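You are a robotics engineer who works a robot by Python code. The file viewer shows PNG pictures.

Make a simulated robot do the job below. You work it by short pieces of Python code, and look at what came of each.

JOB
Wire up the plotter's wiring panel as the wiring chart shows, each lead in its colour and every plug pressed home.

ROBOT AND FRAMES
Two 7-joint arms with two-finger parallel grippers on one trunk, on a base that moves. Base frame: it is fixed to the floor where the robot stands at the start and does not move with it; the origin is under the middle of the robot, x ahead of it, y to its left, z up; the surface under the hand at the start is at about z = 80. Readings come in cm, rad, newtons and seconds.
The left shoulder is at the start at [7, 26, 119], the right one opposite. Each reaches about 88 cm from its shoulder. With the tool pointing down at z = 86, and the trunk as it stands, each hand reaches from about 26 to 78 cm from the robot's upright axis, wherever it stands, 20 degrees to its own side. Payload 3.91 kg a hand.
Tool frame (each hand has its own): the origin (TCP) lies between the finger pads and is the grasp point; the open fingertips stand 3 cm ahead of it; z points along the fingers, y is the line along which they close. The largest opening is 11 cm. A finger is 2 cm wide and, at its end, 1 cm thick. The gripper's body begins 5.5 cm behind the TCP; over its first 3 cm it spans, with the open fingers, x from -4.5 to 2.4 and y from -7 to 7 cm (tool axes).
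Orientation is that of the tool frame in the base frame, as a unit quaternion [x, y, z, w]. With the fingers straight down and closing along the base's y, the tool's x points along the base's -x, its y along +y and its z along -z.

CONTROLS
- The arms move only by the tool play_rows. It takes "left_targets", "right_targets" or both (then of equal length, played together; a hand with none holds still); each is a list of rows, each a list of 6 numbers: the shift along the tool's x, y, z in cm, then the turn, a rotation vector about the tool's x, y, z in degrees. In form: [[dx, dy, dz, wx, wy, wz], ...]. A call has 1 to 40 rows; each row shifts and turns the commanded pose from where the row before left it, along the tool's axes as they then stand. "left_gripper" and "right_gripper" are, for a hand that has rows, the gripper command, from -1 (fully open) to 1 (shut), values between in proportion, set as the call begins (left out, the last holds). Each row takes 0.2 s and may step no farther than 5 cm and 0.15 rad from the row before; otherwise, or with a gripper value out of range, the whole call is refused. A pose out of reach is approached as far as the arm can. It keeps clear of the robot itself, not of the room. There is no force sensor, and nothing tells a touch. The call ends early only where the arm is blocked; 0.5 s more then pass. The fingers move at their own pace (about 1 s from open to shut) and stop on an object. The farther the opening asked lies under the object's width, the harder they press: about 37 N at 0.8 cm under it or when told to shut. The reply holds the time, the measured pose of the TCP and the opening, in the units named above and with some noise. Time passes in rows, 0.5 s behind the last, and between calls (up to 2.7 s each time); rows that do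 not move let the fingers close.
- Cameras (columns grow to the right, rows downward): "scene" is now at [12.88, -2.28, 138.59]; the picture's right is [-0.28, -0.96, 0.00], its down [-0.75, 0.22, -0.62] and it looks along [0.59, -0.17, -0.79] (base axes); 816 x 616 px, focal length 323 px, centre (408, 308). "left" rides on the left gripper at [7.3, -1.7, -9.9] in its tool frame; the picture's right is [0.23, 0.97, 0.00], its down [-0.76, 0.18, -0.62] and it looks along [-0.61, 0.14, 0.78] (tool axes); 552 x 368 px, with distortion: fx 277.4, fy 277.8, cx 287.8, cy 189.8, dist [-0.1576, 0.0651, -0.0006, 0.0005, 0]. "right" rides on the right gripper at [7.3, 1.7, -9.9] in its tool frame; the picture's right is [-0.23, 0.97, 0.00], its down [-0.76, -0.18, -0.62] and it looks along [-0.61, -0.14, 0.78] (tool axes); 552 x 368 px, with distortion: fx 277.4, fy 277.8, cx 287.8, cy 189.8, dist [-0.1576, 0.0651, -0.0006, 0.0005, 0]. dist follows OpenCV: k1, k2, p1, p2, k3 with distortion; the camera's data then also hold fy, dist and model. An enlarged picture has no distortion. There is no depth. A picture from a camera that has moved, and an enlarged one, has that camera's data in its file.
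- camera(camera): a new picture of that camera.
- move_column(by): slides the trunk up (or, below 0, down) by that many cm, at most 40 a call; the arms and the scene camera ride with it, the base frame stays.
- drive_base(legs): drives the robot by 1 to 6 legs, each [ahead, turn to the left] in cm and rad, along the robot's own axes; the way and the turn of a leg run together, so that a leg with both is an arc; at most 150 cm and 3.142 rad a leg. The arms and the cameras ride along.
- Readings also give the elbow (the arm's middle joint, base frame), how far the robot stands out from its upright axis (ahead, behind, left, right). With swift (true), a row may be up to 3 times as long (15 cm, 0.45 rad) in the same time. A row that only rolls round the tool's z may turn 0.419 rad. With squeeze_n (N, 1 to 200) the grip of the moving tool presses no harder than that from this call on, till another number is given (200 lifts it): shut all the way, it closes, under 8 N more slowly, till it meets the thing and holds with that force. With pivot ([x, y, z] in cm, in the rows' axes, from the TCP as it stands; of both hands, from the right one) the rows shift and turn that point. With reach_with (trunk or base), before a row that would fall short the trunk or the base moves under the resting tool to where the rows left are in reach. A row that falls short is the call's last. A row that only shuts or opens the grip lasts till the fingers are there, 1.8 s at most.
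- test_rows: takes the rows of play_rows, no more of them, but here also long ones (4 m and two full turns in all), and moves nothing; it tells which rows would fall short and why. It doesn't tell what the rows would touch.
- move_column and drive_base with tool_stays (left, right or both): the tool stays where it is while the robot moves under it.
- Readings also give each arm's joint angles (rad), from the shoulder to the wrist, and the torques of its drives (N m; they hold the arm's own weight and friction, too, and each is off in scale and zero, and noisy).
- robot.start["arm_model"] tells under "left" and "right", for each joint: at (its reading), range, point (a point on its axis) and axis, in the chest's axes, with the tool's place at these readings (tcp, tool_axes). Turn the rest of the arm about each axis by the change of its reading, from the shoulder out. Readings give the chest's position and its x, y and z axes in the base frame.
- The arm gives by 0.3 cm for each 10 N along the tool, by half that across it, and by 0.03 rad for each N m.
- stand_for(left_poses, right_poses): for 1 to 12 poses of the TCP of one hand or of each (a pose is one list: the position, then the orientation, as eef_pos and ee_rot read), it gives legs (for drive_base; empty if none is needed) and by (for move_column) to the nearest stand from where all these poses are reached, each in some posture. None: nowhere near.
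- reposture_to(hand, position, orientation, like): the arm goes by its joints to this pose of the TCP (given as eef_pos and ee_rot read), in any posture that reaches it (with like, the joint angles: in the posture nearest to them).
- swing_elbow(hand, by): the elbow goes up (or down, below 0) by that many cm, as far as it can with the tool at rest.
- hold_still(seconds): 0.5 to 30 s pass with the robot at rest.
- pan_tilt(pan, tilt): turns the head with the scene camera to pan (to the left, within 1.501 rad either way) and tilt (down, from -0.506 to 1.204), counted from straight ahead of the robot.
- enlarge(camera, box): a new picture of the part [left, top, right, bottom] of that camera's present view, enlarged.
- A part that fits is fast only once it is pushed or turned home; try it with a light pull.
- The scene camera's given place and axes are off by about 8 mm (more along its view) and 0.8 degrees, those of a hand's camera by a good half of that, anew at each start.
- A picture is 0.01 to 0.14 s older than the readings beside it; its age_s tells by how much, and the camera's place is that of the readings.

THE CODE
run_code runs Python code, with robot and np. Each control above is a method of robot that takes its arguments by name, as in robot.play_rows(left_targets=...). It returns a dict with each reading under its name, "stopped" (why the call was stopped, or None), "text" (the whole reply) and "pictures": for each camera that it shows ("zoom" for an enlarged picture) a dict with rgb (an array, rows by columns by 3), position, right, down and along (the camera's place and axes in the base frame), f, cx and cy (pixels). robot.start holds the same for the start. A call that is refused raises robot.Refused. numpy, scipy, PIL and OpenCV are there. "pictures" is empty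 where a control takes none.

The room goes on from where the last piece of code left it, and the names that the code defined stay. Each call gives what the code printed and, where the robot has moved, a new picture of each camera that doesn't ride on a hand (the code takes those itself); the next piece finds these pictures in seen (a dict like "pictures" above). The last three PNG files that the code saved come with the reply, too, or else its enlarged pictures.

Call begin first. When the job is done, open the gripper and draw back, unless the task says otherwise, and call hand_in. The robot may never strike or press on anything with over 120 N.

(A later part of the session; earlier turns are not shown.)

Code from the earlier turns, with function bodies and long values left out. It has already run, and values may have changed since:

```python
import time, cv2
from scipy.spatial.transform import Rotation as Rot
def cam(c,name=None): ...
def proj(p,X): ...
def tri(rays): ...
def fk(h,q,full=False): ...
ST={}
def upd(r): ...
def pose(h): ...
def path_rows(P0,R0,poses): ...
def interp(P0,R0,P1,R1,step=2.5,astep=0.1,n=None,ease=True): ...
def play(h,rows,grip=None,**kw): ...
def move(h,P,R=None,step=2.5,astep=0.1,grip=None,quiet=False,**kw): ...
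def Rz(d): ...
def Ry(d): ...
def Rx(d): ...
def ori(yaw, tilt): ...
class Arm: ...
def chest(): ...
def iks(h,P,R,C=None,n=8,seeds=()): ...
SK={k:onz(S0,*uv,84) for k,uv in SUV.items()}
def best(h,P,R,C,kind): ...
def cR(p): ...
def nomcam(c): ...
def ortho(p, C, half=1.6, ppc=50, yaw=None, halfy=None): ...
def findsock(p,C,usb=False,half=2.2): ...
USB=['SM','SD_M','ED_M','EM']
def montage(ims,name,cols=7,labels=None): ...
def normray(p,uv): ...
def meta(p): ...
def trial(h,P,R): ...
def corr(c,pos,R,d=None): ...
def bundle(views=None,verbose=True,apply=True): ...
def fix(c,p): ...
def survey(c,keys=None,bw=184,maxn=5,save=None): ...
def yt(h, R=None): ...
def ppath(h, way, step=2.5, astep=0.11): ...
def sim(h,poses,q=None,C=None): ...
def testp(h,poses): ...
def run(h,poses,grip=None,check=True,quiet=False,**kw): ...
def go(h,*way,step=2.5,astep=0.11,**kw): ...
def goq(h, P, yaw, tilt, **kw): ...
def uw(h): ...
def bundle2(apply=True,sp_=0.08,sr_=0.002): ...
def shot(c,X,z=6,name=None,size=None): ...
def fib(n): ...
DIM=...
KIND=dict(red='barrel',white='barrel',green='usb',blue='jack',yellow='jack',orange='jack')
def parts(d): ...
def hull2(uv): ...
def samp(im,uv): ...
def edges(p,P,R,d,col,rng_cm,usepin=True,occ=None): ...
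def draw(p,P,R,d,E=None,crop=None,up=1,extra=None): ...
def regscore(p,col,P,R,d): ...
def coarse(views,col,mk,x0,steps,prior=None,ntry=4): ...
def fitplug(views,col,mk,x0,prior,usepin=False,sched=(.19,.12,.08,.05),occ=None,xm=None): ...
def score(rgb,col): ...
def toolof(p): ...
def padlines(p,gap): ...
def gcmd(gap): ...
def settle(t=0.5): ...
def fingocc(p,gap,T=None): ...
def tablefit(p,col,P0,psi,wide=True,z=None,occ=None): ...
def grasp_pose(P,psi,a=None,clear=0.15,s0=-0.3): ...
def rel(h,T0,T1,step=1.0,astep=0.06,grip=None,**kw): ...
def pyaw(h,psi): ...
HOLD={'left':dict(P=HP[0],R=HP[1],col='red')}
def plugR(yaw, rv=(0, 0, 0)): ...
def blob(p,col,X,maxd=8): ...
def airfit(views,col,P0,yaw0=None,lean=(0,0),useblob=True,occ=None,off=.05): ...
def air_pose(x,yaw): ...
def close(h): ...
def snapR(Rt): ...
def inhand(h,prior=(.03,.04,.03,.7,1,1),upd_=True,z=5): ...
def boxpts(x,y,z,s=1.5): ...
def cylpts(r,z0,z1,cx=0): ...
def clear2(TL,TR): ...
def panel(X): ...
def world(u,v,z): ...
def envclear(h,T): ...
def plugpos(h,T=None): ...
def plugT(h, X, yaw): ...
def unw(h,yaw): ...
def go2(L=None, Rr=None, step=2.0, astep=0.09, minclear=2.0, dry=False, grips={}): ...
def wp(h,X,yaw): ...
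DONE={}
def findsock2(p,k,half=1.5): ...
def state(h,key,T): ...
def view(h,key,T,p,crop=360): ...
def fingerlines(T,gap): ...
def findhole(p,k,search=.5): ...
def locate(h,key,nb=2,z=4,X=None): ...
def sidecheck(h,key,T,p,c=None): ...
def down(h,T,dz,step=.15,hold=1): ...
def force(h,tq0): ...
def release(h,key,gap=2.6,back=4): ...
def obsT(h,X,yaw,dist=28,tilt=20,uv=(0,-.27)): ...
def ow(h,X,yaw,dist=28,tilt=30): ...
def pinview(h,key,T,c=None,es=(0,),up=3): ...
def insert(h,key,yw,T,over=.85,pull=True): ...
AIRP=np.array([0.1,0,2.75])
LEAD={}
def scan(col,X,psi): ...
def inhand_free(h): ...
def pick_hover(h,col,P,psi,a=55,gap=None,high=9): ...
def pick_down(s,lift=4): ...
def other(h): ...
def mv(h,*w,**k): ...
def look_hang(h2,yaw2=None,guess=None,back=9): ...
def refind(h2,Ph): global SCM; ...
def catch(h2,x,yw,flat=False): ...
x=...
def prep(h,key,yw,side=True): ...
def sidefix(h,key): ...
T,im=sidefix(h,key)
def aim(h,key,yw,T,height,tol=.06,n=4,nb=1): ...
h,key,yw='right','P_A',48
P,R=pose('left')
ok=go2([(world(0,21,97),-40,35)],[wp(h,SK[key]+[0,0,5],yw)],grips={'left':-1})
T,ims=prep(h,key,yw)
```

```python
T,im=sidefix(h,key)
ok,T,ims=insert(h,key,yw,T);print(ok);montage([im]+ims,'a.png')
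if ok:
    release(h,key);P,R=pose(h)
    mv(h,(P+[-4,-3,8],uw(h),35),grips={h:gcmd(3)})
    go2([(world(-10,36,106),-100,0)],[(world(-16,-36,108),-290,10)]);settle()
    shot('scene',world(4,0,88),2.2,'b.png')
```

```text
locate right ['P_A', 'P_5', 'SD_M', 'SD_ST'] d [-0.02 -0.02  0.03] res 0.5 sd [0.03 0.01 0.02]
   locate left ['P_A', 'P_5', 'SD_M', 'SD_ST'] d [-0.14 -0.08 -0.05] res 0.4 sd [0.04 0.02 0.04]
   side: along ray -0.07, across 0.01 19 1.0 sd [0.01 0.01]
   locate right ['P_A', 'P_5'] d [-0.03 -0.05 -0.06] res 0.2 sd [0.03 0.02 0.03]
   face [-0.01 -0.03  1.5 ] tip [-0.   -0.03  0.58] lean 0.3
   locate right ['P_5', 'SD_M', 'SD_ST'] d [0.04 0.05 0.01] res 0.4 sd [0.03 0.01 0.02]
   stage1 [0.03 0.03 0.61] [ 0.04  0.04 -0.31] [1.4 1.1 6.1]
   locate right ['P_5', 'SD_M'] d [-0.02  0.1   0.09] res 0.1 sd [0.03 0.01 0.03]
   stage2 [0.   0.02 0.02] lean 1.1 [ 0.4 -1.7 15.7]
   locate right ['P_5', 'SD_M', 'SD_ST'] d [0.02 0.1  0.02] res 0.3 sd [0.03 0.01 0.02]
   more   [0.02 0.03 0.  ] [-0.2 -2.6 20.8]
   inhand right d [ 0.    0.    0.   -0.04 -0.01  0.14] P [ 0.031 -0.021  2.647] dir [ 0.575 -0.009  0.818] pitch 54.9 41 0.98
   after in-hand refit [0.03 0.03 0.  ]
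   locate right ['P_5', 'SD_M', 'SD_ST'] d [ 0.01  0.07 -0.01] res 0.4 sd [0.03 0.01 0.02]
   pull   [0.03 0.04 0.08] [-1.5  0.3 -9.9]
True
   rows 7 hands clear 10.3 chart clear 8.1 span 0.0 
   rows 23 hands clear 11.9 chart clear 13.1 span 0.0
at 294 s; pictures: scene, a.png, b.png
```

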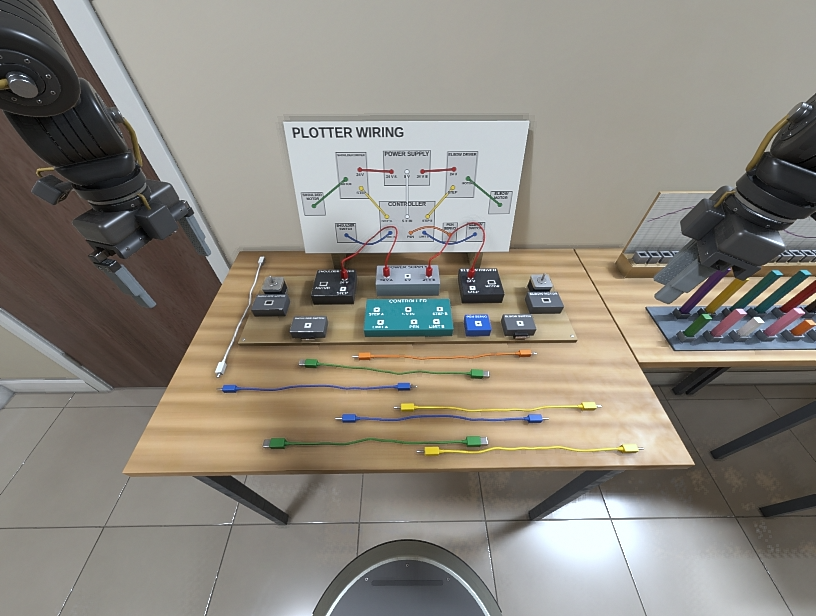

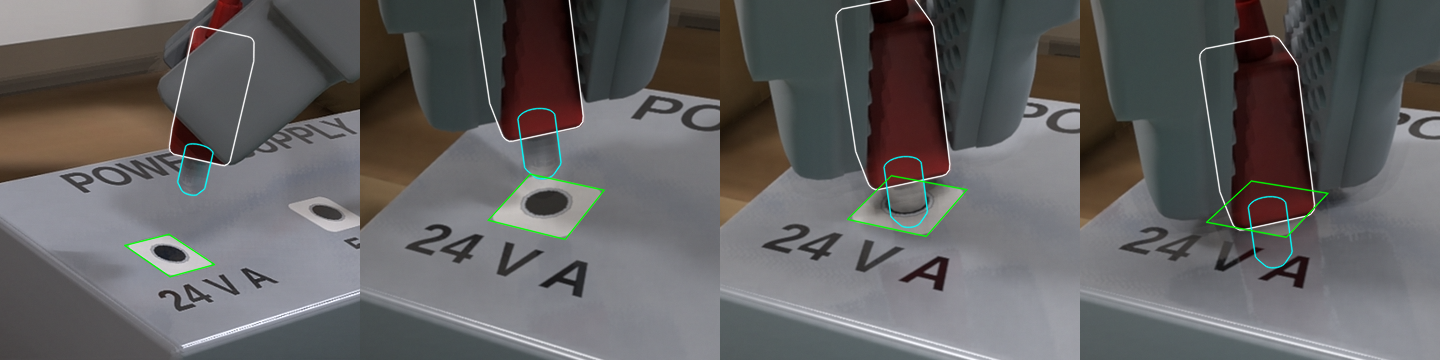

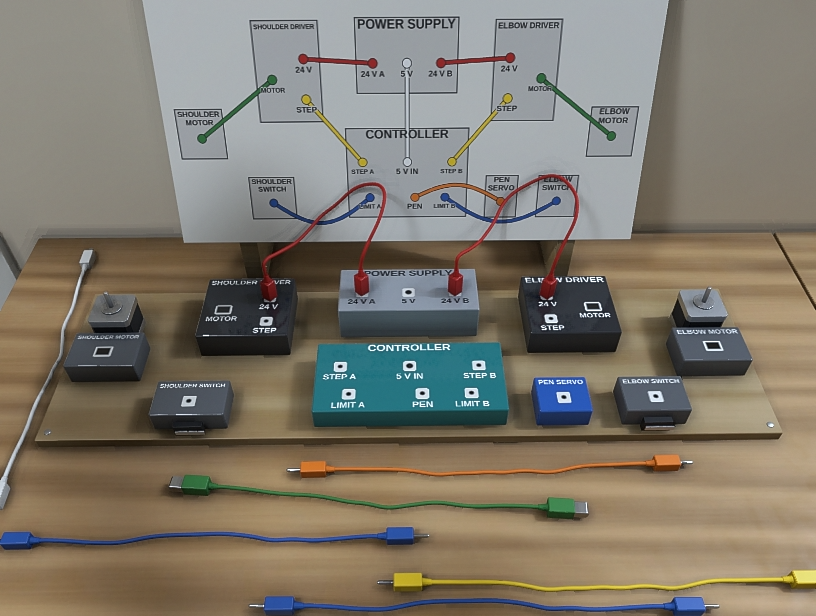

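```python
def seat(key,q,yaw=None):
    D=DONE[key];d=DIM[KIND[D['col']]];yaw=(D['yaw']+(90 if D.get('flat') else 0)) if yaw is None else yaw
    mk=lambda x,i:(SK[key]+[0,0,1.2+x[0]]+x[2]*np.cross([0,0,1],(SK[key]-q['position'])/np.linalg.norm(SK[key]-q['position'])),plugR(x[1]),d)
    x,info=fitplug([q],D['col'],mk,[1e-3,yaw,1e-3],[.5,10,.05])
    print('  seat',key,'gap %.3f yaw %.0f side %.2f'%tuple(x),info['n'],info['inl'])
    return draw(q,*mk(x,0),info['E'][0],crop=260,up=2 if q['cam']=='scene' else 1)
SCM=meta(cam('scene'));ims=[]
_,q,obs=locate('scene','P_5',z=5.5,X=world(6,8,86))
for k in['SD_24','P_A']: ims.append(seat(k,q))
_,q,obs=locate('scene','P_5',z=5.5,X=world(6,-8,86))
for k in['P_B','ED_24']: ims.append(seat(k,q))
montage(ims,'a.png')
```

```text
locate scene ['SS', 'SD_M', 'SD_ST', 'P_5', 'C_SA', 'C_5', 'C_SB', 'C_LA', 'C_PEN', 'C_LB'] d [ 0.01 -0.02 -0.01] res 0.7 sd [0.03 0.05 0.04]
  seat SD_24 gap 0.073 yaw -28 side -0.03 68 1.0
  seat P_A gap 0.126 yaw 44 side -0.00 69 1.0
   locate scene ['P_5', 'C_SA', 'C_5', 'C_SB', 'C_LA', 'C_PEN', 'C_LB', 'ED_ST', 'ED_M', 'PS'] d [ 0.    0.   -0.02] res 0.7 sd [0.03 0.05 0.04]
  seat P_B gap 0.010 yaw -35 side -0.01 65 0.97
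  seat ED_24 gap 0.023 yaw 51 side -0.05 71 0.94
at 294 s; pictures: a.png
```

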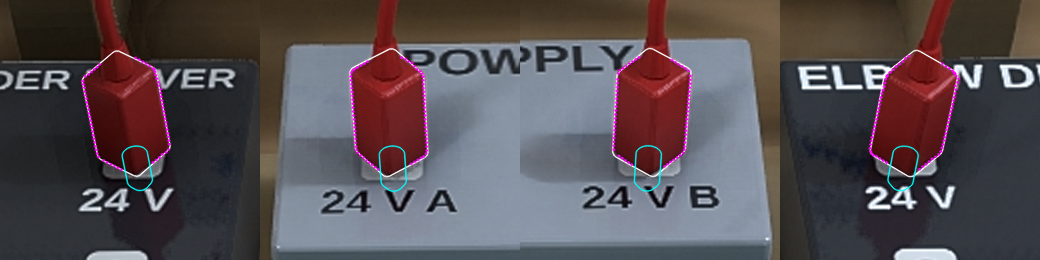

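```python
NOMR=ori(0,35).T@plugR(0)
def repress(h,key,yw,flat=False,over=.9):
    D=DONE[key];d=DIM[KIND[D['col']]];HOLD[h]=dict(P=np.array([-.1,0,2.85]),R=NOMR@Rx(90) if flat else NOMR.copy(),col=D['col'],flat=flat)
    gap=(d['H'] if flat else d['W'])+1.3;G,R=plugT(h,SK[key]+[0,0,.05],yw);Hh=HOLD[h];HOLD[h]=None
    ok=mv(h,(G-R[:,2]*4+[0,0,6]-Rz(yw)[:,0]*2,unw(h,yw),35),(G-R[:,2]*3.5,unw(h,yw),35),grips={h:gcmd(gap)})
    if not ok: return False,[]
    settle();T,p,obs=locate(h,key,nb=3);rel(h,T,(G,R),step=.7);settle();T,p,obs=locate(h,key,nb=3);HOLD[h]=Hh
    ims=[view(h,key,T,p)];s=state(h,key,T);print('   before close',s[0].round(2))
    if np.linalg.norm(s[0][:2])>.12: rel(h,T,(G,R),step=.4);settle();T,p,obs=locate(h,key,nb=3);s=state(h,key,T);print('   before close',s[0].round(2))
    c=T[1].T@(SK[key]+[0,0,1.25]-T[0]);c[1]=0;Hh['P']=c;tq0=np.array(ST[h+'_joint torques']);close(h)
    inhand(h,z=6);T,p,obs=locate(h,key,nb=3);print('   gripped',state(h,key,T)[0].round(2))
    for dz in(over-.25,.25):
        down(h,T,dz);settle();T,p,obs=locate(h,key,nb=3);print('   pressed',state(h,key,T)[0].round(2),force(h,tq0).round(1))
    inhand(h,z=6);print('   refit',state(h,key,T)[0].round(2));ims.append(view(h,key,T,p))
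    down(h,T,-(over-.15),step=.25);release(h,key);return True,ims
def away(h,up=8):
    P,R=pose(h);y=yt(h)[0];return mv(h,(P-Rz(y)[:,0]*4+[0,0,up],uw(h),35))
mv('right',(world(-8,-8,102),-316,35))
ok,ims=repress('right','P_A',44);away('right');mv('right',(world(-16,-36,108),-290,10))
mv('left',(world(-6,24,102),-28,35))
ok,ims2=repress('left','SD_24',-28);away('left');mv('left',(world(-10,36,106),-100,0));settle()
SCM=meta(cam('scene'));_,q,obs=locate('scene','P_5',z=5.5,X=world(6,8,86))
montage(ims+ims2+[seat(k,q) for k in['SD_24','P_A']],'a.png',cols=6)
```

```text
rows 17 hands clear 32.5 chart clear 23.6 span 0.0 
   rows 17 hands clear 23.8 chart clear 8.3 span 0.0 
   locate right ['P_5', 'SD_M', 'SD_ST'] d [-0.01  0.16  0.13] res 0.3 sd [0.03 0.02 0.03]
   locate right ['P_5', 'SD_M', 'SD_ST'] d [0.03 0.05 0.01] res 0.5 sd [0.03 0.02 0.02]
   before close [-0.14 -0.09  0.02]
   locate right ['P_5', 'SD_M', 'SD_ST'] d [ 0.02  0.03 -0.02] res 0.4 sd [0.03 0.01 0.02]
   before close [-0.03  0.03 -0.01]
gap 1.07
   inhand right d [ 0.   -0.01 -0.01 -0.02 -0.03  0.21] P [-0.129 -0.011  2.805] dir [ 0.574 -0.004  0.819] pitch 55.0 37 1.0
   locate right ['P_5', 'SD_M', 'SD_ST'] d [-0.01 -0.03 -0.07] res 0.5 sd [0.03 0.02 0.02]
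   gripped [0.   0.01 0.11]
   locate right ['P_5', 'SD_M', 'SD_ST'] d [ 0.1   0.03 -0.09] res 0.1 sd [0.03 0.01 0.02]
   pressed [0.03 0.02 0.01] [-1.2 -1.2 10.2]
   locate right ['P_5', 'SD_M', 'SD_ST'] d [-0.01  0.1   0.09] res 0.3 sd [0.03 0.02 0.02]
   pressed [0.02 0.02 0.01] [-1.8 -2.  13.2]
   inhand right d [ 0.   -0.    0.   -0.03  0.04  0.13] P [-0.131 -0.012  2.808] dir [ 0.574 -0.006  0.819] pitch 54.9 40 0.97
   refit [0.03 0.02 0.01]
   rows 7 hands clear 24.5 chart clear 8.7 span 0.0 
   rows 23 hands clear 24.9 chart clear 12.7 span 0.0 
   rows 18 hands clear 49.3 chart clear 21.6 span 0.0 
   rows 15 hands clear 48.3 chart clear 8.0 span 0.0 
   locate left ['SD_ST', 'SD_M', 'C_SA', 'C_5', 'P_5'] d [ 0.06 -0.1   0.02] res 0.7 sd [0.02 0.01 0.02]
   locate left ['SD_ST', 'SD_M', 'C_SA'] d [-0.16 -0.04  0.03] res 0.4 sd [0.02 0.02 0.02]
   before close [-0.05 -0.02  0.09]
gap 1.08
   inhand left d [ 0.01  0.01 -0.01 -0.03  0.04 -0.84] P [-0.102  0.006  2.904] dir [0.574 0.015 0.819] pitch 55.0 37 0.92
   locate left ['SD_ST', 'SD_M', 'C_SA', 'P_5'] d [ 0.01 -0.07 -0.07] res 0.5 sd [0.02 0.01 0.01]
   gripped [-0.   -0.01  0.07]
   locate left ['SD_ST', 'SD_M', 'C_SA'] d [-0.01  0.01 -0.05] res 0.2 sd [0.02 0.02 0.02]
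   pressed [-0.   -0.01  0.01] [1.5 0.6 6.3]
   locate left ['SD_ST', 'SD_M', 'C_SA'] d [-0.1  -0.09 -0.1 ] res 0.4 sd [0.02 0.02 0.02]
   pressed [ 0.   -0.01  0.02] [-0.1 -0.  10.4]
   inhand left d [ 0.   -0.    0.01 -0.02 -0.02 -0.45] P [-0.111  0.006  2.903] dir [0.574 0.023 0.818] pitch 54.9 40 0.9
   refit [ 0.01 -0.01  0.02]
   rows 7 hands clear 48.3 chart clear 8.5 span 0.0 
   rows 18 hands clear 48.5 chart clear 12.5 span 0.0 
   locate scene ['SS', 'SD_M', 'SD_ST', 'P_5', 'C_SA', 'C_5', 'C_SB', 'C_LA', 'C_PEN', 'C_LB'] d [ 0.01 -0.03 -0.02] res 0.5 sd [0.03 0.05 0.04]
  seat SD_24 gap 0.010 yaw -25 side -0.03 66 1.0
  seat P_A gap 0.033 yaw 41 side -0.02 69 0.97
at 348 s; pictures: scene
```

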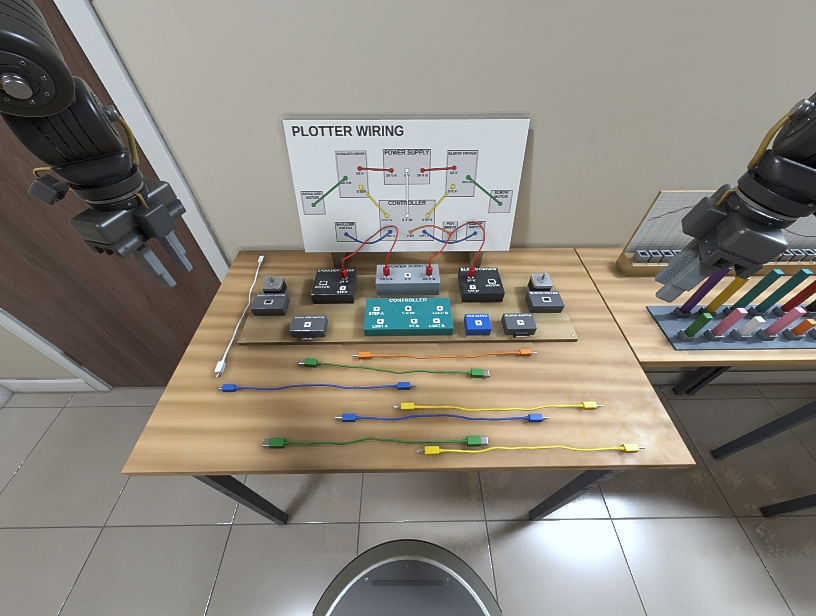

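```python
def insert(h,key,yw,T,over=.85):
    Lp=DIM[KIND[HOLD[h]['col']]]['Lp'];ims=[]
    T,p=aim(h,key,yw,T,Lp+(.5 if key not in USB else .7));ims.append(view(h,key,T,p));s=state(h,key,T)
    if np.linalg.norm(s[1][:2])>.1: print('AIM POOR');return False,T,ims
    tq0=np.array(ST[h+'_joint torques']);h0=s[0][2];c=s[1][2]+.65
    down(h,T,c);settle();T,p,obs=locate(h,key,nb=2);s=state(h,key,T);print('   stage1',s[0].round(2),s[1].round(2),force(h,tq0).round(1));ims.append(view(h,key,T,p))
    if s[1][2]>-.17: print('NOT ENTERED');down(h,T,-c);settle();T,p,obs=locate(h,key);return False,T,ims
    down(h,T,h0+over-c);settle();T,p,obs=locate(h,key,nb=2);s=state(h,key,T);print('   stage2',s[0].round(2),'lean %.1f'%s[2],force(h,tq0).round(1));z=s[0][2];tot=over
    for i in range(4):
        down(h,T,.25);tot+=.25;settle();T,p,obs=locate(h,key,nb=2);s=state(h,key,T);print('   more  ',s[0].round(2),force(h,tq0).round(1))
        if abs(s[0][2]-z)<.04 and s[0][2]<.1: break
        z=s[0][2]
    im,_=inhand(h,upd_=True,z=6);s=state(h,key,T);print('   after in-hand refit',s[0].round(2))
    ims.append(view(h,key,T,p));good=s[0][2]<.1
    down(h,T,-tot+.25,step=.25)
    return good,T,ims
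def release(h,key,back=4):
    H=HOLD[h];d=DIM[KIND[H['col']]];gap=(d['H'] if H.get('flat') else d['W'])+1.2
    play(h,[[0]*6]*3,grip=gcmd(gap));settle()
    play(h,[[0,0,-.4,0,0,0],[0,0,-.8,0,0,0]]+[[0,0,-(back-1.2)/3,0,0,0]]*3)
    DONE[key]=dict(col=H['col'],yaw=yt(h)[0],flat=H.get('flat',False));HOLD[h]=None
DIM['usb'].update(W=1.55,Lp=1.25,ph=.8)
mv('left',(world(-16,12,104),-200,-20),(world(-16,-6,98),-265,-50))
s=pick_hover('left','green',*LEAD['g1']['ends'][1])
p=shot('left',s['P']+[0,-.5,0],6);d0=DIM['usb']
def mk(x,i): d=dict(d0);d.update(L=x[3],W=x[4]);return np.r_[x[:2],80.6],Rz(x[2]),d
x,info=fitplug([p],'green',mk,np.r_[s['P'][:2],s['psi'],2.4,1.55],[1,1,10,.2,.2],occ=[fingocc(p,ST['left_finger_gap'])]);print(x,info['n'],info['inl'])
montage([draw(p,*mk(x,0),info['E'][0],up=1.6),cv2.resize(p['rgb'],None,fx=1.6,fy=1.6)[:,150:750]],'a.png')
```

```text
rows 38 hands clear 24.4 chart clear 25.6 span 0.0 
   rows 7 hands clear 22.4 chart clear 25.2 span 0.0 
   rows 7 hands clear 22.5 chart clear 24.5 span 0.0 
   hover fit [ 57.138 -30.596  80.6  ] -88.8 39 0.9
[ 57.079 -30.602 -88.567   2.434   1.437] 59 0.92
at 361 s; pictures: scene, a.png
```

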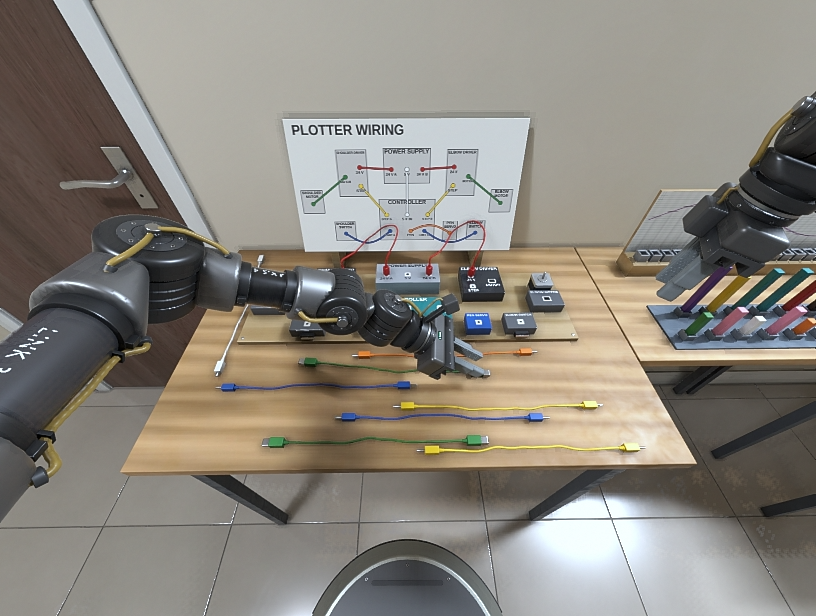

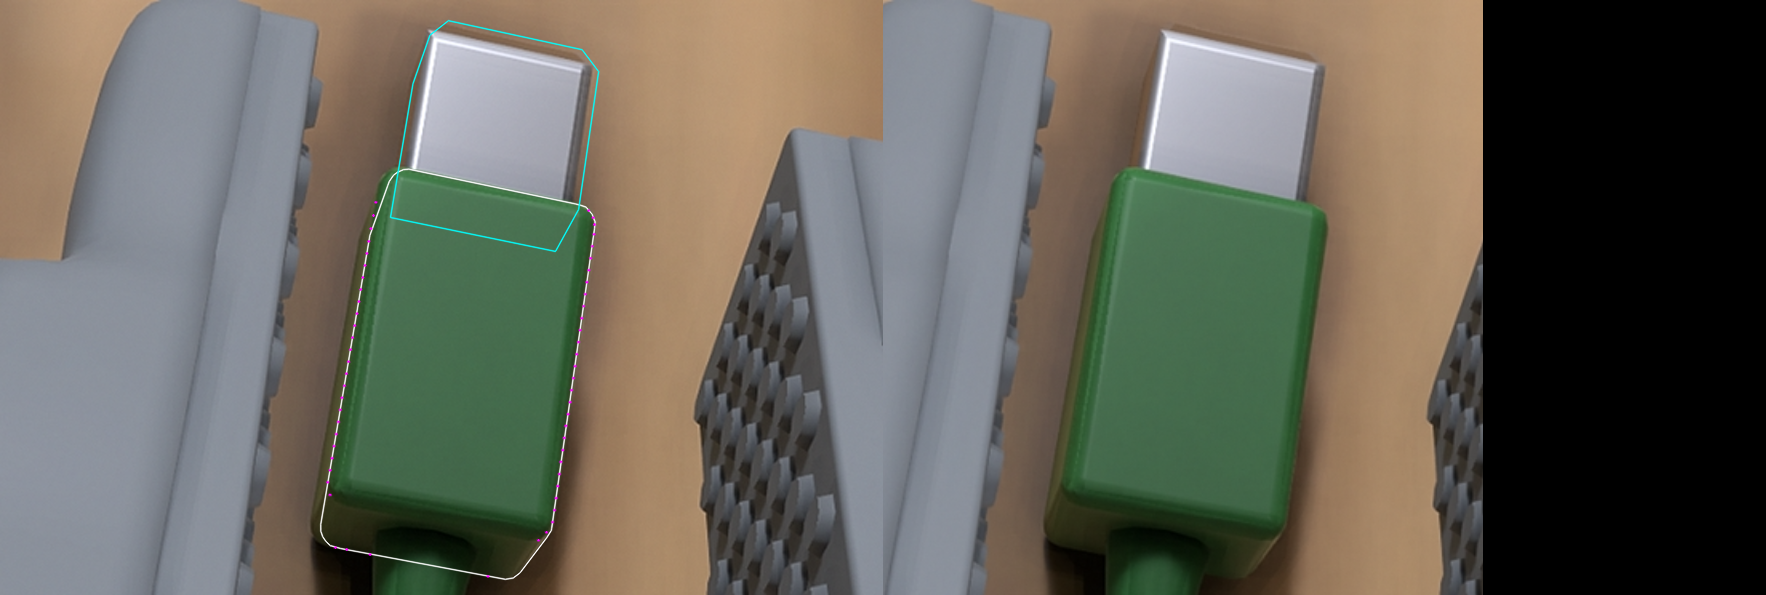

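```python
_score=score
def score(rgb,col):
    if col!='green': return _score(rgb,col)
    a=rgb.astype(np.float32);R,G,B=a[...,0],a[...,1],a[...,2];s=R+G+B+20
    return np.clip(np.minimum((G-R)/s+.05,(G-B)/s-.025)/.05,0,1)
import inspect
def edges(p,P,R,d,col,rng_cm,usepin=True,occ=None):
    prt=parts(d);uv=[proj(p,x@R.T+P) for x in prt];hi=[hull2(u) for u in uv];hl=[u[i].astype(np.float32) for u,i in zip(uv,hi)]
    ppc=p['f']/((P-p['position'])@p['along']);w=max(2.5,rng_cm*ppc);ts=np.arange(-w,w+.01,.5)
    if 'fl' not in p: p['fl']=cv2.GaussianBlur(p['rgb'].astype(np.float32),(0,0),0.8)
    if ('sc',col) not in p: p[('sc',col)]=cv2.GaussianBlur(score(p['rgb'],col),(0,0),0.8)
    H,W=p['rgb'].shape[:2];out=[];cx=(p['position']-P)@R[:,0]
    hid=[2]+([1] if cx>0 else [])
    U=uv[0][hi[0]];c=U.mean(0);S=[];acc=0
    for i in range(len(U)):
        a,b=U[i],U[(i+1)%len(U)];l=np.linalg.norm(b-a)
        if l<1e-3: continue
        n=np.array([b[1]-a[1],a[0]-b[0]])/l
        if n@(a-c)<0:n=-n
        st=ppc*.08;tl=np.arange(st-acc,l,st);acc=(acc+l)%st
        for t in tl/l:
            x=a+(b-a)*t;xx=(float(x[0]),float(x[1]))
            if not(3<x[0]<W-3 and 3<x[1]<H-3): continue
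            if any(cv2.pointPolygonTest(hl[j],xx,True)>-.06*ppc for j in hid): continue
            if occ and any(cv2.pointPolygonTest(o,xx,True)>-.05*ppc for o in occ): continue
            S.append((x,n,hi[0][i],hi[0][(i+1)%len(U)],t))
    if not S: return out
    X=np.array([s[0] for s in S]);N=np.array([s[1] for s in S]);G=X[:,None]+N[:,None]*ts[None,:,None]
    g=np.linalg.norm(samp(p['fl'],G+N[:,None])-samp(p['fl'],G-N[:,None]),axis=2)/255
    e=max(1.5,.03*ppc);gs=samp(p[('sc',col)],G-e*N[:,None])-samp(p[('sc',col)],G+e*N[:,None])
    sc=np.clip(gs,0,1)*(np.sqrt(g)+.15)*np.exp(-.5*(ts/w)**2)
    for i,s in enumerate(S):
        j=sc[i].argmax()
        if sc[i,j]<.08 or j==0 or j==len(ts)-1: continue
        a,b,c_=sc[i,j-1:j+2];t=ts[j]+.25*(a-c_)/(a-2*b+c_-1e-9)
        out.append((0,s[2],s[3],s[4],s[0]+s[1]*t,s[1],ppc))
    return out
p=shot('left',s['P']+[0,-.5,0],6)
x,info=fitplug([p],'green',mk,np.r_[s['P'][:2],s['psi'],2.4,1.5],[1,1,10,.2,.2],occ=[fingocc(p,ST['left_finger_gap'])]);print(x,info['n'],info['inl'])
im=draw(p,*mk(x,0),info['E'][0],crop=360)
DIM['usb']['W']=1.5
ims=pick_down(s);montage([im]+ims[1:],'a.png')
```

```text
[ 57.113 -30.603 -88.74    2.437   1.509] 90 1.0
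   fit [ 57.036 -30.693  80.6  ] -88.1 88 0.76 off [ 0.06 -0.01  0.69] reading z off 0.63
   fit [ 57.175 -30.729  80.6  ] -88.4 82 0.74 off [ 0.03  0.01 -0.01] reading z off -0.04
gap 1.37
   inhand left d [-0.23  0.03  0.07  0.    0.03 -0.39] P [-0.36   0.005  2.737] dir [0.573 0.007 0.819] pitch 55.0 51 0.86
   size-based minus prior depth -0.33 -> [-0.359  0.005  2.735]
at 369 s; pictures: scene, a.png
```

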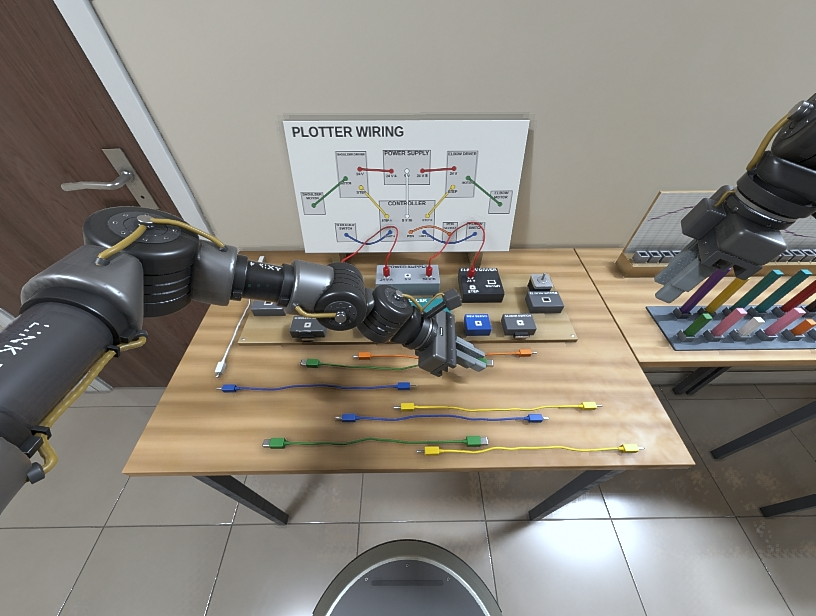

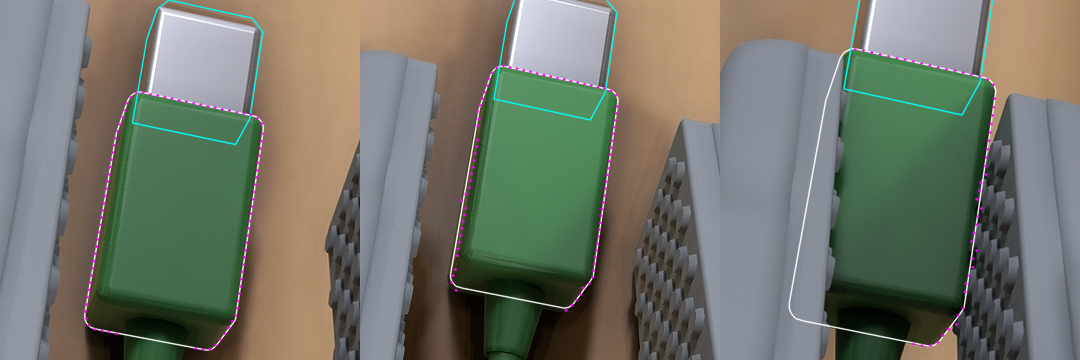

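```python
def lift_arc(h,free,zend=121):
    # raise the held plug on an arc over the lead's free end
    C=plugpos(h);P=pose(h)[0];u=uw(h);t=yt(h)[1];free=np.array(free,float);d=C-free;d[2]=0;L=np.linalg.norm(d);d/=L;off=P-C
    r=min(L,33);W=[]
    for a,rr,tt in[(28,r-1.5,t),(52,r-2,t+5),(72,r-1.5,t+10)]:
        W.append((free+d*rr*np.cos(np.radians(a))+[0,0,rr*np.sin(np.radians(a))]+off,u,tt))
    X=free+d*9+off;X[2]=zend-1;W.append((X,u,t+15));return mv(h,*W)
ok=lift_arc('left',LEAD['g1']['ends'][0][0])
ok=ok and mv('left',(world(-15,10,121),-170,-10),(world(-15,5,121),-45,35))
r=look_hang('right')
if r:
    x,ims=r;v=[shot('right',x[:3],6),shot('scene',x[:3],6)];d0=DIM['usb']
    def mk(y,i): d=dict(d0);d.update(L=y[6],W=y[7],H=y[8]);return y[:3]+(y[9:12] if i else 0),plugR(y[3],[y[4],y[5],0]),d
    y,info=fitplug(v,'green',mk,np.r_[x[:6],2.4,1.5,1.25,0,0,0],np.r_[1,1,1,10,5,5,.1,.02,.1,.1,.1,.1]);print(y,info['n'],info['inl'])
    montage(ims+[draw(v[i],*mk(y,i),info['E'][i],crop=300,up=1+i) for i in(0,1)],'a.png')
```

```text
rows 31 hands clear 24.2 chart clear 25.0 span 0.0 
   rows 50 hands clear 31.7 chart clear 30.7 span 0.0 
   rows 17 hands clear 16.3 chart clear 29.1 span 0.0 
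   blob [ 58.334 -16.729  92.988] [0.06 0.06] guess [ 58.731 -16.352  93.511]
   air [ 58.28  -16.862  93.007] yaw/lean [97.5  5.9 -2.7] off [-0.07   0.155 -0.005] 153 0.68 sd [0.04 0.07 0.03 1.09 0.55 0.59]
[ 58.373 -16.682  92.941  94.02    2.644  -1.608   2.429   1.487   1.332  -0.072  -0.026  -0.044] 178 0.93
at 392 s; pictures: scene, a.png
```

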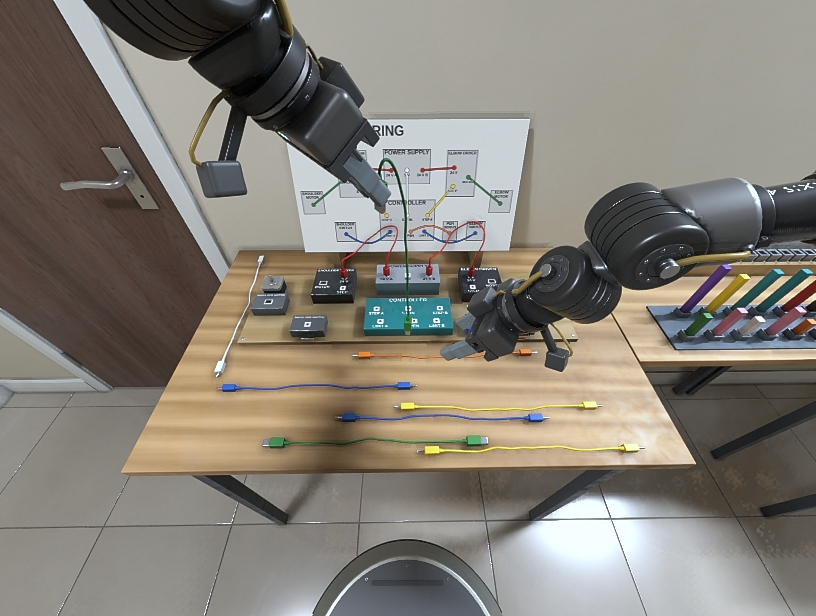

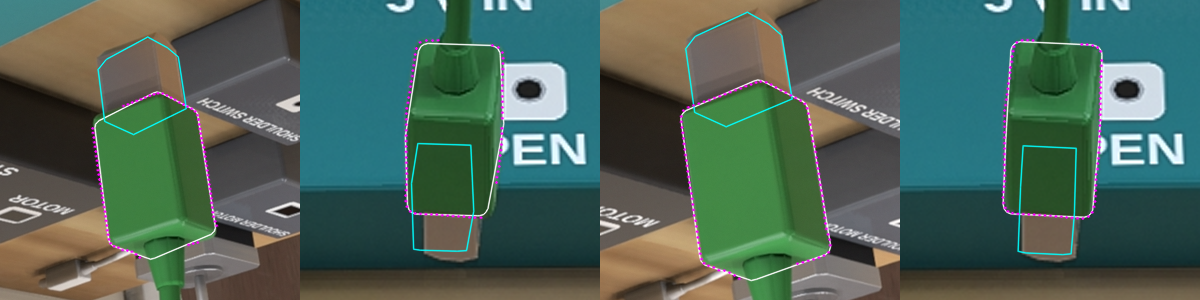

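```python
DIM['usb'].update(H=1.33,L=2.41,ph=.83,Lp=1.3)
def turn_hang(h1,Ph,dyaw,tilt=25):
    u=uw(h1);y=yt(h1)[0];C=plugpos(h1);off=Ph-C;W=[];t0=yt(h1)[1]
    for f in(.5,1):
        t=t0+(tilt-t0)*f;R=ori(y+dyaw*f,t);Cn=Ph-Rz(dyaw*f)@off;W.append((Cn-R@HOLD[h1]['P'],u+dyaw*f,t))
    return mv(h1,*W)
ok=turn_hang('left',x[:3],-95,20);settle(2)
r=refind('right',x[:3])
if r: x,ims=r;montage(ims,'a.png')
```

```text
rows 24 hands clear 16.3 chart clear 99.0 span 0.0 
   blob [ 58.385 -17.19   92.484] [0.07 0.07] guess [ 58.28  -16.862  93.007]
   air [ 58.443 -17.174  92.416] yaw/lean [89.9  0.9 -0.8] off [-0.058 -0.007 -0.053] 179 0.99 sd [0.03 0.05 0.02 0.62 0.42 0.44]
at 400 s; pictures: scene, a.png
```

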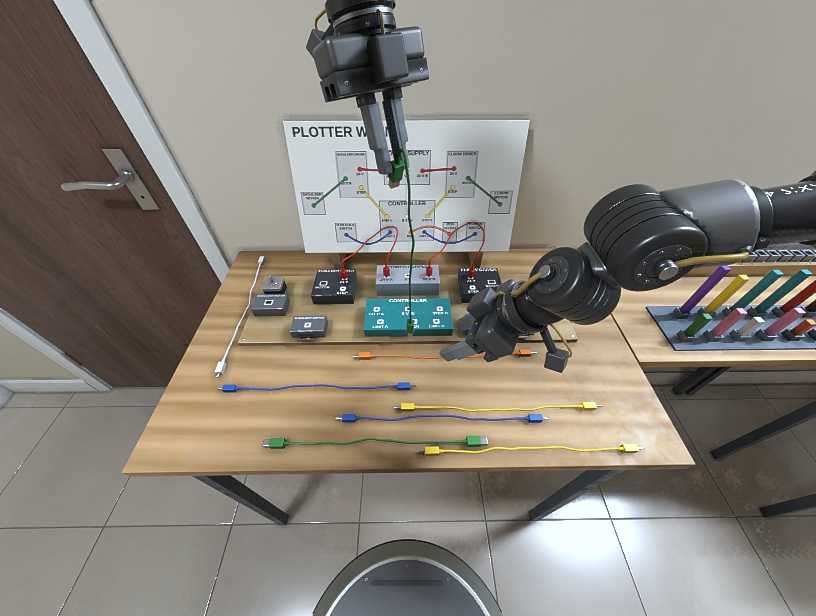

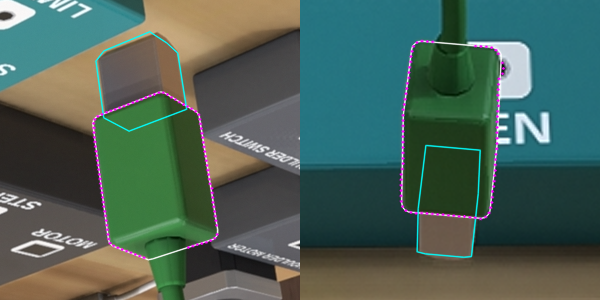

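```python
for X in(x[:3],x[:3]+[-5,-5,3],world(-12,-20,93)):
    print(X.round(),[(y,round(best('right',X-ori(y,35)@AIRP,ori(y,35),chest(),'ins'),2)) for y in(0,15,30,45,60,90,120,135,150,165,180)])
for hd in(16,21,26,31):
    C=(chest()[0],Rz(hd));f=lambda h,k,y:round(best(h,SK[k]+[0,0,3.8]-Rz(y)[:,0]*1.6,ori(y,35),C,'ins'),2)
    print(hd,f('left','SM',6.2),f('right','SD_M',96.2))
```

```text
[ 58. -17.  92.] [(0, -1), (15, -1), (30, -1), (45, 0.39), (60, 0.46), (90, 0.65), (120, 0.65), (135, 0.6), (150, 0.47), (165, 0.27), (180, 0.03)]
[ 53. -22.  95.] [(0, -1), (15, -1), (30, -1), (45, 0.14), (60, 0.19), (90, 0.38), (120, 0.63), (135, 0.62), (150, 0.56), (165, 0.45), (180, 0.33)]
[ 60. -37.  93.] [(0, -1), (15, -1), (30, 0.19), (45, 0.26), (60, 0.35), (90, 0.59), (120, 0.53), (135, 0.47), (150, 0.34), (165, 0.2), (180, 0.06)]
16 0.53 0.15
21 0.55 0.39
26 0.56 0.59
31 0.52 0.71
at 400 s; pictures: none, as the robot has not moved
```

```python
ok=turn_hang('left',x[:3],90,35);settle(1.5)
x,ims=refind('right',x[:3])
im=catch('right',x,x[3])
def spin_release(h2,dyaw):
    C=plugpos(h2);y=yt(h2)[0];u=uw(h2);P0=HOLD[h2]['P']
    W=[(C-ori(y+dyaw*f,35)@P0,u+dyaw*f,35) for f in(1/3,2/3,1)]
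    if not mv(h2,*W): return None
    settle();play(h2,[[0]*6]*4,grip=gcmd(3.6));settle();HOLD[h2]=None
    P,R=pose(h2);mv(h2,(P-Rz(y+dyaw)[:,0]*7,u+dyaw,35));return C
if HOLD['right']:
    C=spin_release('right',60)
    r=look_hang('right',guess=C,yaw2=62)
    if r: x,ims=r;montage(im[-1:]+ims,'a.png')
```

```text
rows 22 hands clear 16.2 chart clear 99.0 span 0.0 
   blob [ 58.224 -17.238  92.991] [0.06 0.06] guess [ 58.443 -17.174  92.416]
   air [ 58.239 -17.272  92.962] yaw/lean [89.8  0.5 -0.9] off [-0.056  0.037 -0.049] 180 1.0 sd [0.03 0.05 0.02 0.61 0.41 0.43]
   rows 7 hands clear 15.0 chart clear 25.3 span 0.0 
   air [ 58.198 -17.181  92.863] yaw/lean [89.3  0.8 -0.1] off [ 0.039 -0.047 -0.017] 175 0.96 sd [0.01 0.06 0.02 0.49 0.45 0.33]
   air [ 58.294 -17.265  92.757] yaw/lean [88.6 -1.3  0.2] off [] 93 1.0 sd [0.01 0.05 0.03 0.67 2.34 0.43]
   in tool [ 0.195 -0.018  2.715]
gap 1.36
   inhand right d [ 0.08 -0.06  0.09  0.01  0.02 -0.18] P [ 0.085 -0.072  2.737] dir [0.575 0.003 0.818] pitch 54.9 52 0.81
   size-based minus prior depth -0.02 -> [ 0.13  -0.057  2.655]
   rows 18 hands clear 11.7 chart clear 15.6 span 26.5 
   rows 6 hands clear 12.7 chart clear 9.9 span 0.0 
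   rows 20 hands clear 16.0 chart clear 10.5 span 0.0 
   blob [ 58.094 -17.021  93.018] [0.04 0.04] guess [ 58.334 -17.192  92.928]
   air [ 58.141 -17.009  92.929] yaw/lean [100.1   0.8   0.6] off [-0.012  0.01  -0.036] 179 0.99 sd [0.03 0.05 0.02 0.68 0.45 0.51]
at 431 s; pictures: scene, a.png
```

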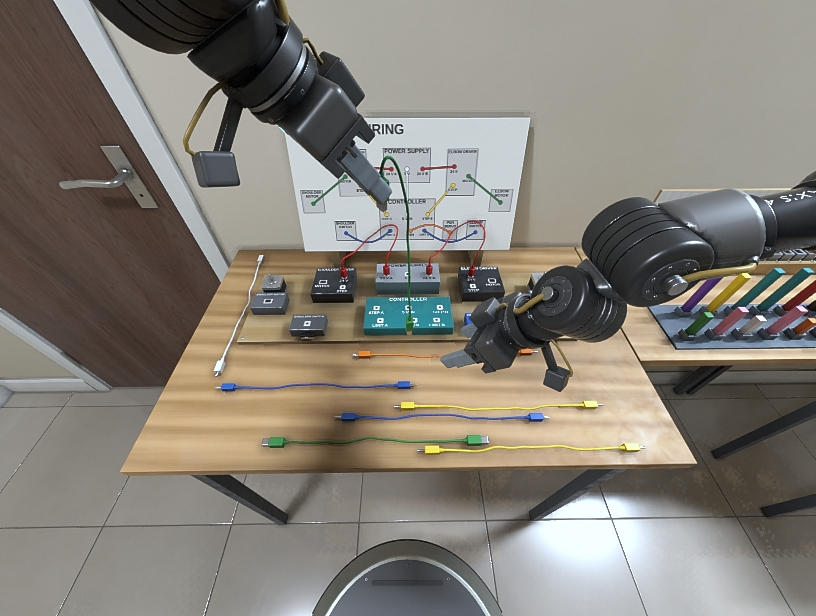

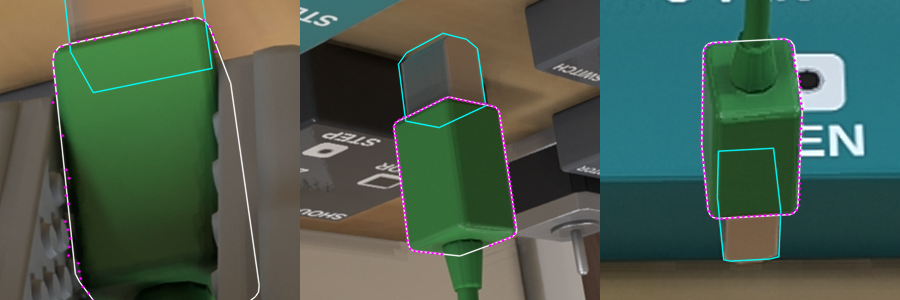

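```python
for X in([52,-23,94],[50,-22,94],[50,-26,94],[48,-22,94],[52,-28,94]):
    X=np.array(X,float)
    print(X,[(y,round(best('right',X-ori(y,35)@AIRP-Rz(y)[:,0]*b,ori(y,35),chest(),'ins'),2)) for y in(180,190) for b in(0,5)],
      [(y,[round(o[0],2) for o in iks('left',X-Rz(y)[:,0]*3.9+[0,0,25.6]-ori(y,35)@HOLD['left']['P'],ori(y,35),n=0,seeds=[ST['left_joint angles']])]) for y in(-45,-65,-85)])
```

```text
[ 52. -23.  94.] [(180, 0.37), (180, 0.19), (190, 0.3), (190, 0.06)] [(-45, [0.18]), (-65, [0.43]), (-85, [0.59])]
[ 50. -22.  94.] [(180, 0.42), (180, 0.27), (190, 0.35), (190, 0.17)] [(-45, [0.12]), (-65, [0.35]), (-85, [0.51])]
[ 50. -26.  94.] [(180, 0.41), (180, 0.28), (190, 0.35), (190, 0.2)] [(-45, [0.08]), (-65, [0.41]), (-85, [0.56])]
[ 48. -22.  94.] [(180, 0.46), (180, 0.34), (190, 0.38), (190, 0.26)] [(-45, [0.05]), (-65, [0.29]), (-85, [0.45])]
[ 52. -28.  94.] [(180, 0.36), (180, 0.21), (190, 0.3), (190, 0.12)] [(-45, [0.14]), (-65, [0.5]), (-85, [0.66])]
at 431 s; pictures: none, as the robot has not moved
```

```python
X=np.array([50,-23,94.5]);y=-65
ok=mv('right',([56,-38,100],-240,30))
ok=ok and mv('left',(X-Rz(y)[:,0]*3.9+[0,0,25.6]-ori(y,35)@HOLD['left']['P'],y,35),step=1.2)
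r=look_hang('right',guess=X,yaw2=155,back=8)
if r: x,ims=r;montage(ims,'a.png')
```

```text
rows 14 hands clear 17.2 chart clear 27.3 span 0.0 
   rows 10 hands clear 22.0 chart clear 99.0 span 0.0 
   rows 9 hands clear 17.2 chart clear 17.0 span 0.0 
   blob [ 50.064 -22.595  93.923] [0.06 0.06] guess [ 50.  -23.   94.5]
   air [ 49.991 -22.477  93.842] yaw/lean [82.   2.2 -0.1] off [ 0.052 -0.164  0.023] 174 1.0 sd [0.05 0.03 0.02 0.59 0.4  0.68]
at 441 s; pictures: scene, a.png
```

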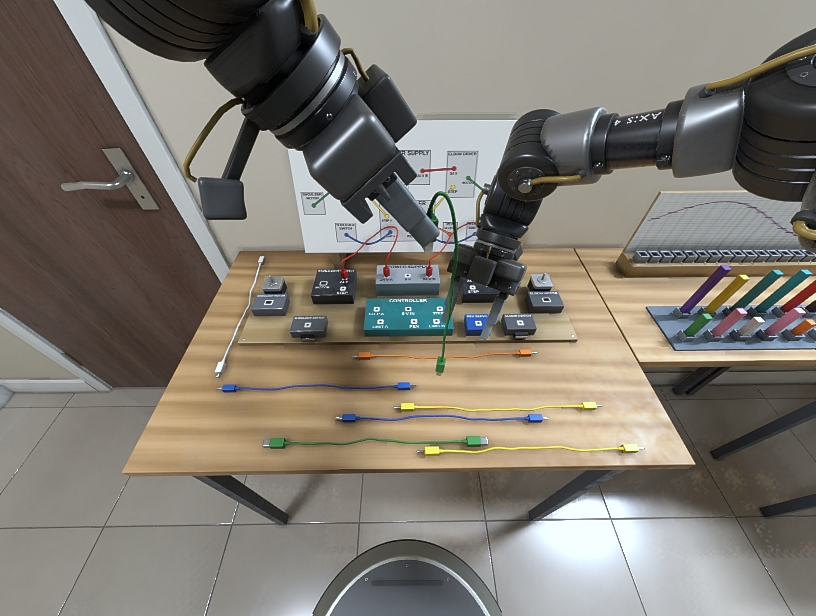

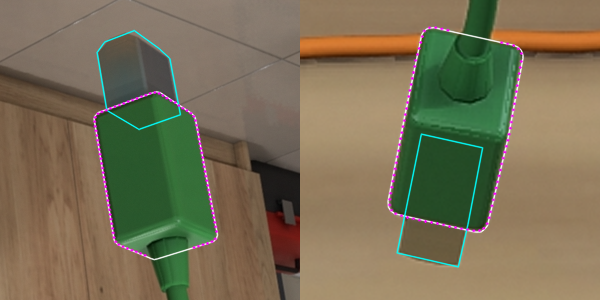

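```python
def plugT(h,X,yaw):
    H=HOLD[h];R=max([plugR(yaw+a)@H['R'].T for a in(0,90,180,270)],key=lambda R:R[:,1]@Rz(yaw)[:,1])
    return np.array(X)+[0,0,1.2]-R@H['P'],R
def gw(H): d=DIM[KIND[H['col']]];return d['H'] if H.get('flat') else d['W']
def inhand(h,prior=(.03,.04,.03,.7,1,1),upd_=True,z=5):
    H=HOLD[h];HP0,HR0=H['P'].copy(),H['R'].copy();P,R=pose(h);p=shot(h,P+R@HP0,z);T=toolof(p);d=DIM[KIND[H['col']]]
    rayd=HP0-T[1].T@(p['position']-T[0]);rayd/=np.linalg.norm(rayd);e2=np.array([0,1.,0]);e2=e2-rayd*(e2@rayd);e2/=np.linalg.norm(e2);e3=np.cross(rayd,e2)
    B=np.stack([rayd,e2,e3],1);pd=HR0[:,0];Bq=np.stack([[0,1.,0],pd,np.cross(pd,[0,1.,0])],1)
    f=lambda x:(HP0+B@x[:3],Rot.from_rotvec(Bq@np.radians(x[3:6])).as_matrix()@HR0)
    def mk(x,i): a,b=f(x);return T[0]+T[1]@a,T[1]@b,d
    occ=fingocc(p,gw(H)-.12);k=int(np.argmin([np.linalg.norm(T[0]+T[1]@[0,s,0]-p['position']) for s in(-1,1)]))
    x,info=fitplug([p],H['col'],mk,np.zeros(6)+1e-3,[prior[0],.15,.3,prior[3],.4,.5],occ=[occ[2*k:2*k+2]])
    a,b=f(x);print('   inhand',h,'d',x.round(2),'P',a,'dir',b[:,0],'pitch',np.degrees(np.arctan2(b[2,0],b[0,0])).round(1),info['n'],info['inl'])
    if upd_: H['P'],H['R']=a,b
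    return draw(p,*mk(x,0),info['E'][0],crop=360),p
def sidecheck(h,key,T,p,c=None):
    c=c or other(h);H=HOLD[h];d=DIM[KIND[H['col']]];C=T[0]+T[1]@H['P'];R=T[1]@H['R']
    _,q,obs=locate(c,key,nb=1,z=6,X=C*.6+SK[key]*.4)
    rd=C-p['position'];rd/=np.linalg.norm(rd);r2=C-q['position'];n=np.cross(rd,r2);n/=np.linalg.norm(n)
    mk=lambda x,i:(C+rd*x[0]+n*x[1],R,d)
    x,info=fitplug([q],H['col'],mk,[1e-3,1e-3],[.5,.05],occ=[fingocc(q,gw(H)-.1,T)[2*int((q['position']-T[0])@T[1][:,1]>0):][:2]],sched=(.3,.19,.12,.08,.05))
    print('   side: along ray %.2f, across %.2f'%tuple(x),info['n'],info['inl'],'sd',info['sd'].round(2))
    if key not in obs and len(obs)<2: info['n']=0
    return rd*x[0],view(h,key,(T[0]+rd*x[0],T[1]),q),info
ims=catch('right',x,x[3]+90,flat=True)
ims.append(inhand_free('left')[30:330,30:330]);montage(ims,'a.png')
```

```text
rows 6 hands clear 13.6 chart clear 17.1 span 0.0 
   air [ 49.892 -22.691  93.885] yaw/lean [262.3   2.1  -0.4] off [0.107 0.055 0.047] 173 0.99 sd [0.06 0.02 0.02 0.42 0.31 0.86]
   air [ 49.947 -22.748  93.822] yaw/lean [262.    2.6   0.7] off [] 90 0.98 sd [0.07 0.02 0.04 0.6  0.68 2.42]
   in tool [ 0.024 -0.018  2.852]
gap 1.19
   inhand right d [ 0.08 -0.04 -0.   -0.01  0.05 -0.08] P [-0.007 -0.047  2.917] dir [ 0.58  -0.001  0.815] pitch 54.6 51 0.82
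   size-based minus prior depth -0.02 -> [ 0.037 -0.033  2.836]
   inhand left d [ 0.17 -0.01  0.    0.07 -0.03  0.08] P [-0.454  0.013  2.873] dir [0.574 0.008 0.819] pitch 55.0 47 0.98
   size-based minus prior depth 0.07 -> [-0.389 -0.     2.773]
at 449 s; pictures: scene, a.png
```

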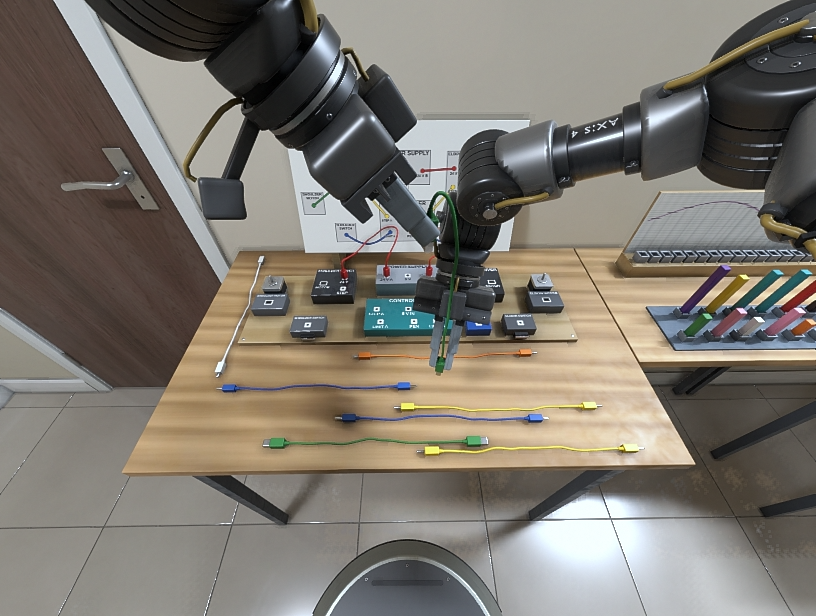

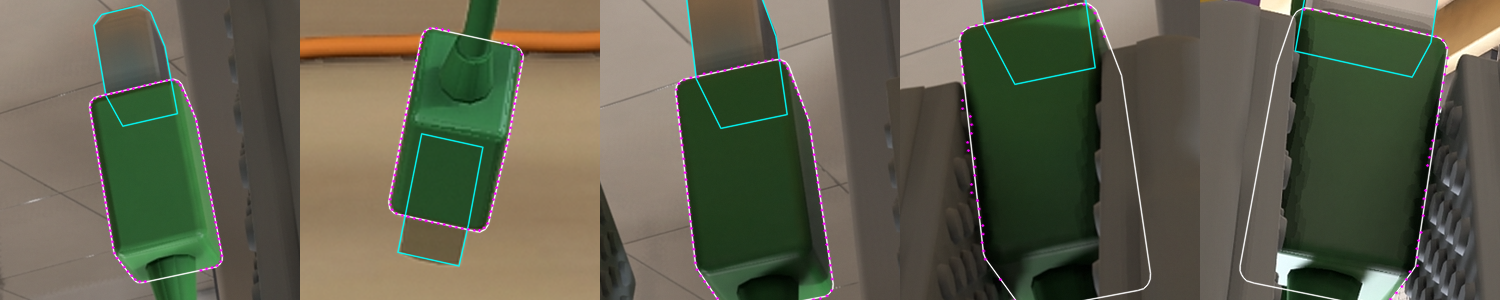

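```python
ok=go2([wp('left',[52,-14,114],-45),wp('left',[54,-7,105],-20)],[wp('right',[53,-25,98],120),wp('right',[56,-26,104],76)])
if ok:
    r=upd(robot.drive_base(legs=[[0,0.349]]));settle(1)
    print(ST['robot x, y, heading'],plugpos('left'),plugpos('right'),panel(plugpos('left')),panel(plugpos('right')),yt('left'),yt('right'))
    SCM=meta(cam('scene'));_,q,obs=locate('scene','SS',z=4,X=world(3,20,84))
```

```text
rows 24 hands clear 10.0 chart clear 22.2 span 26.0 left hand would fall short: row 22 (row 22: joint 7 at its end (1 is at the shoulder); short by 0.8 cm and 0.035 rad; the last pose is in reach with the trunk moved by -15.0 cm; with reach_with the robot looks for a place from which the rows are in reach)
NOT RUN
at 449 s; pictures: scene
```

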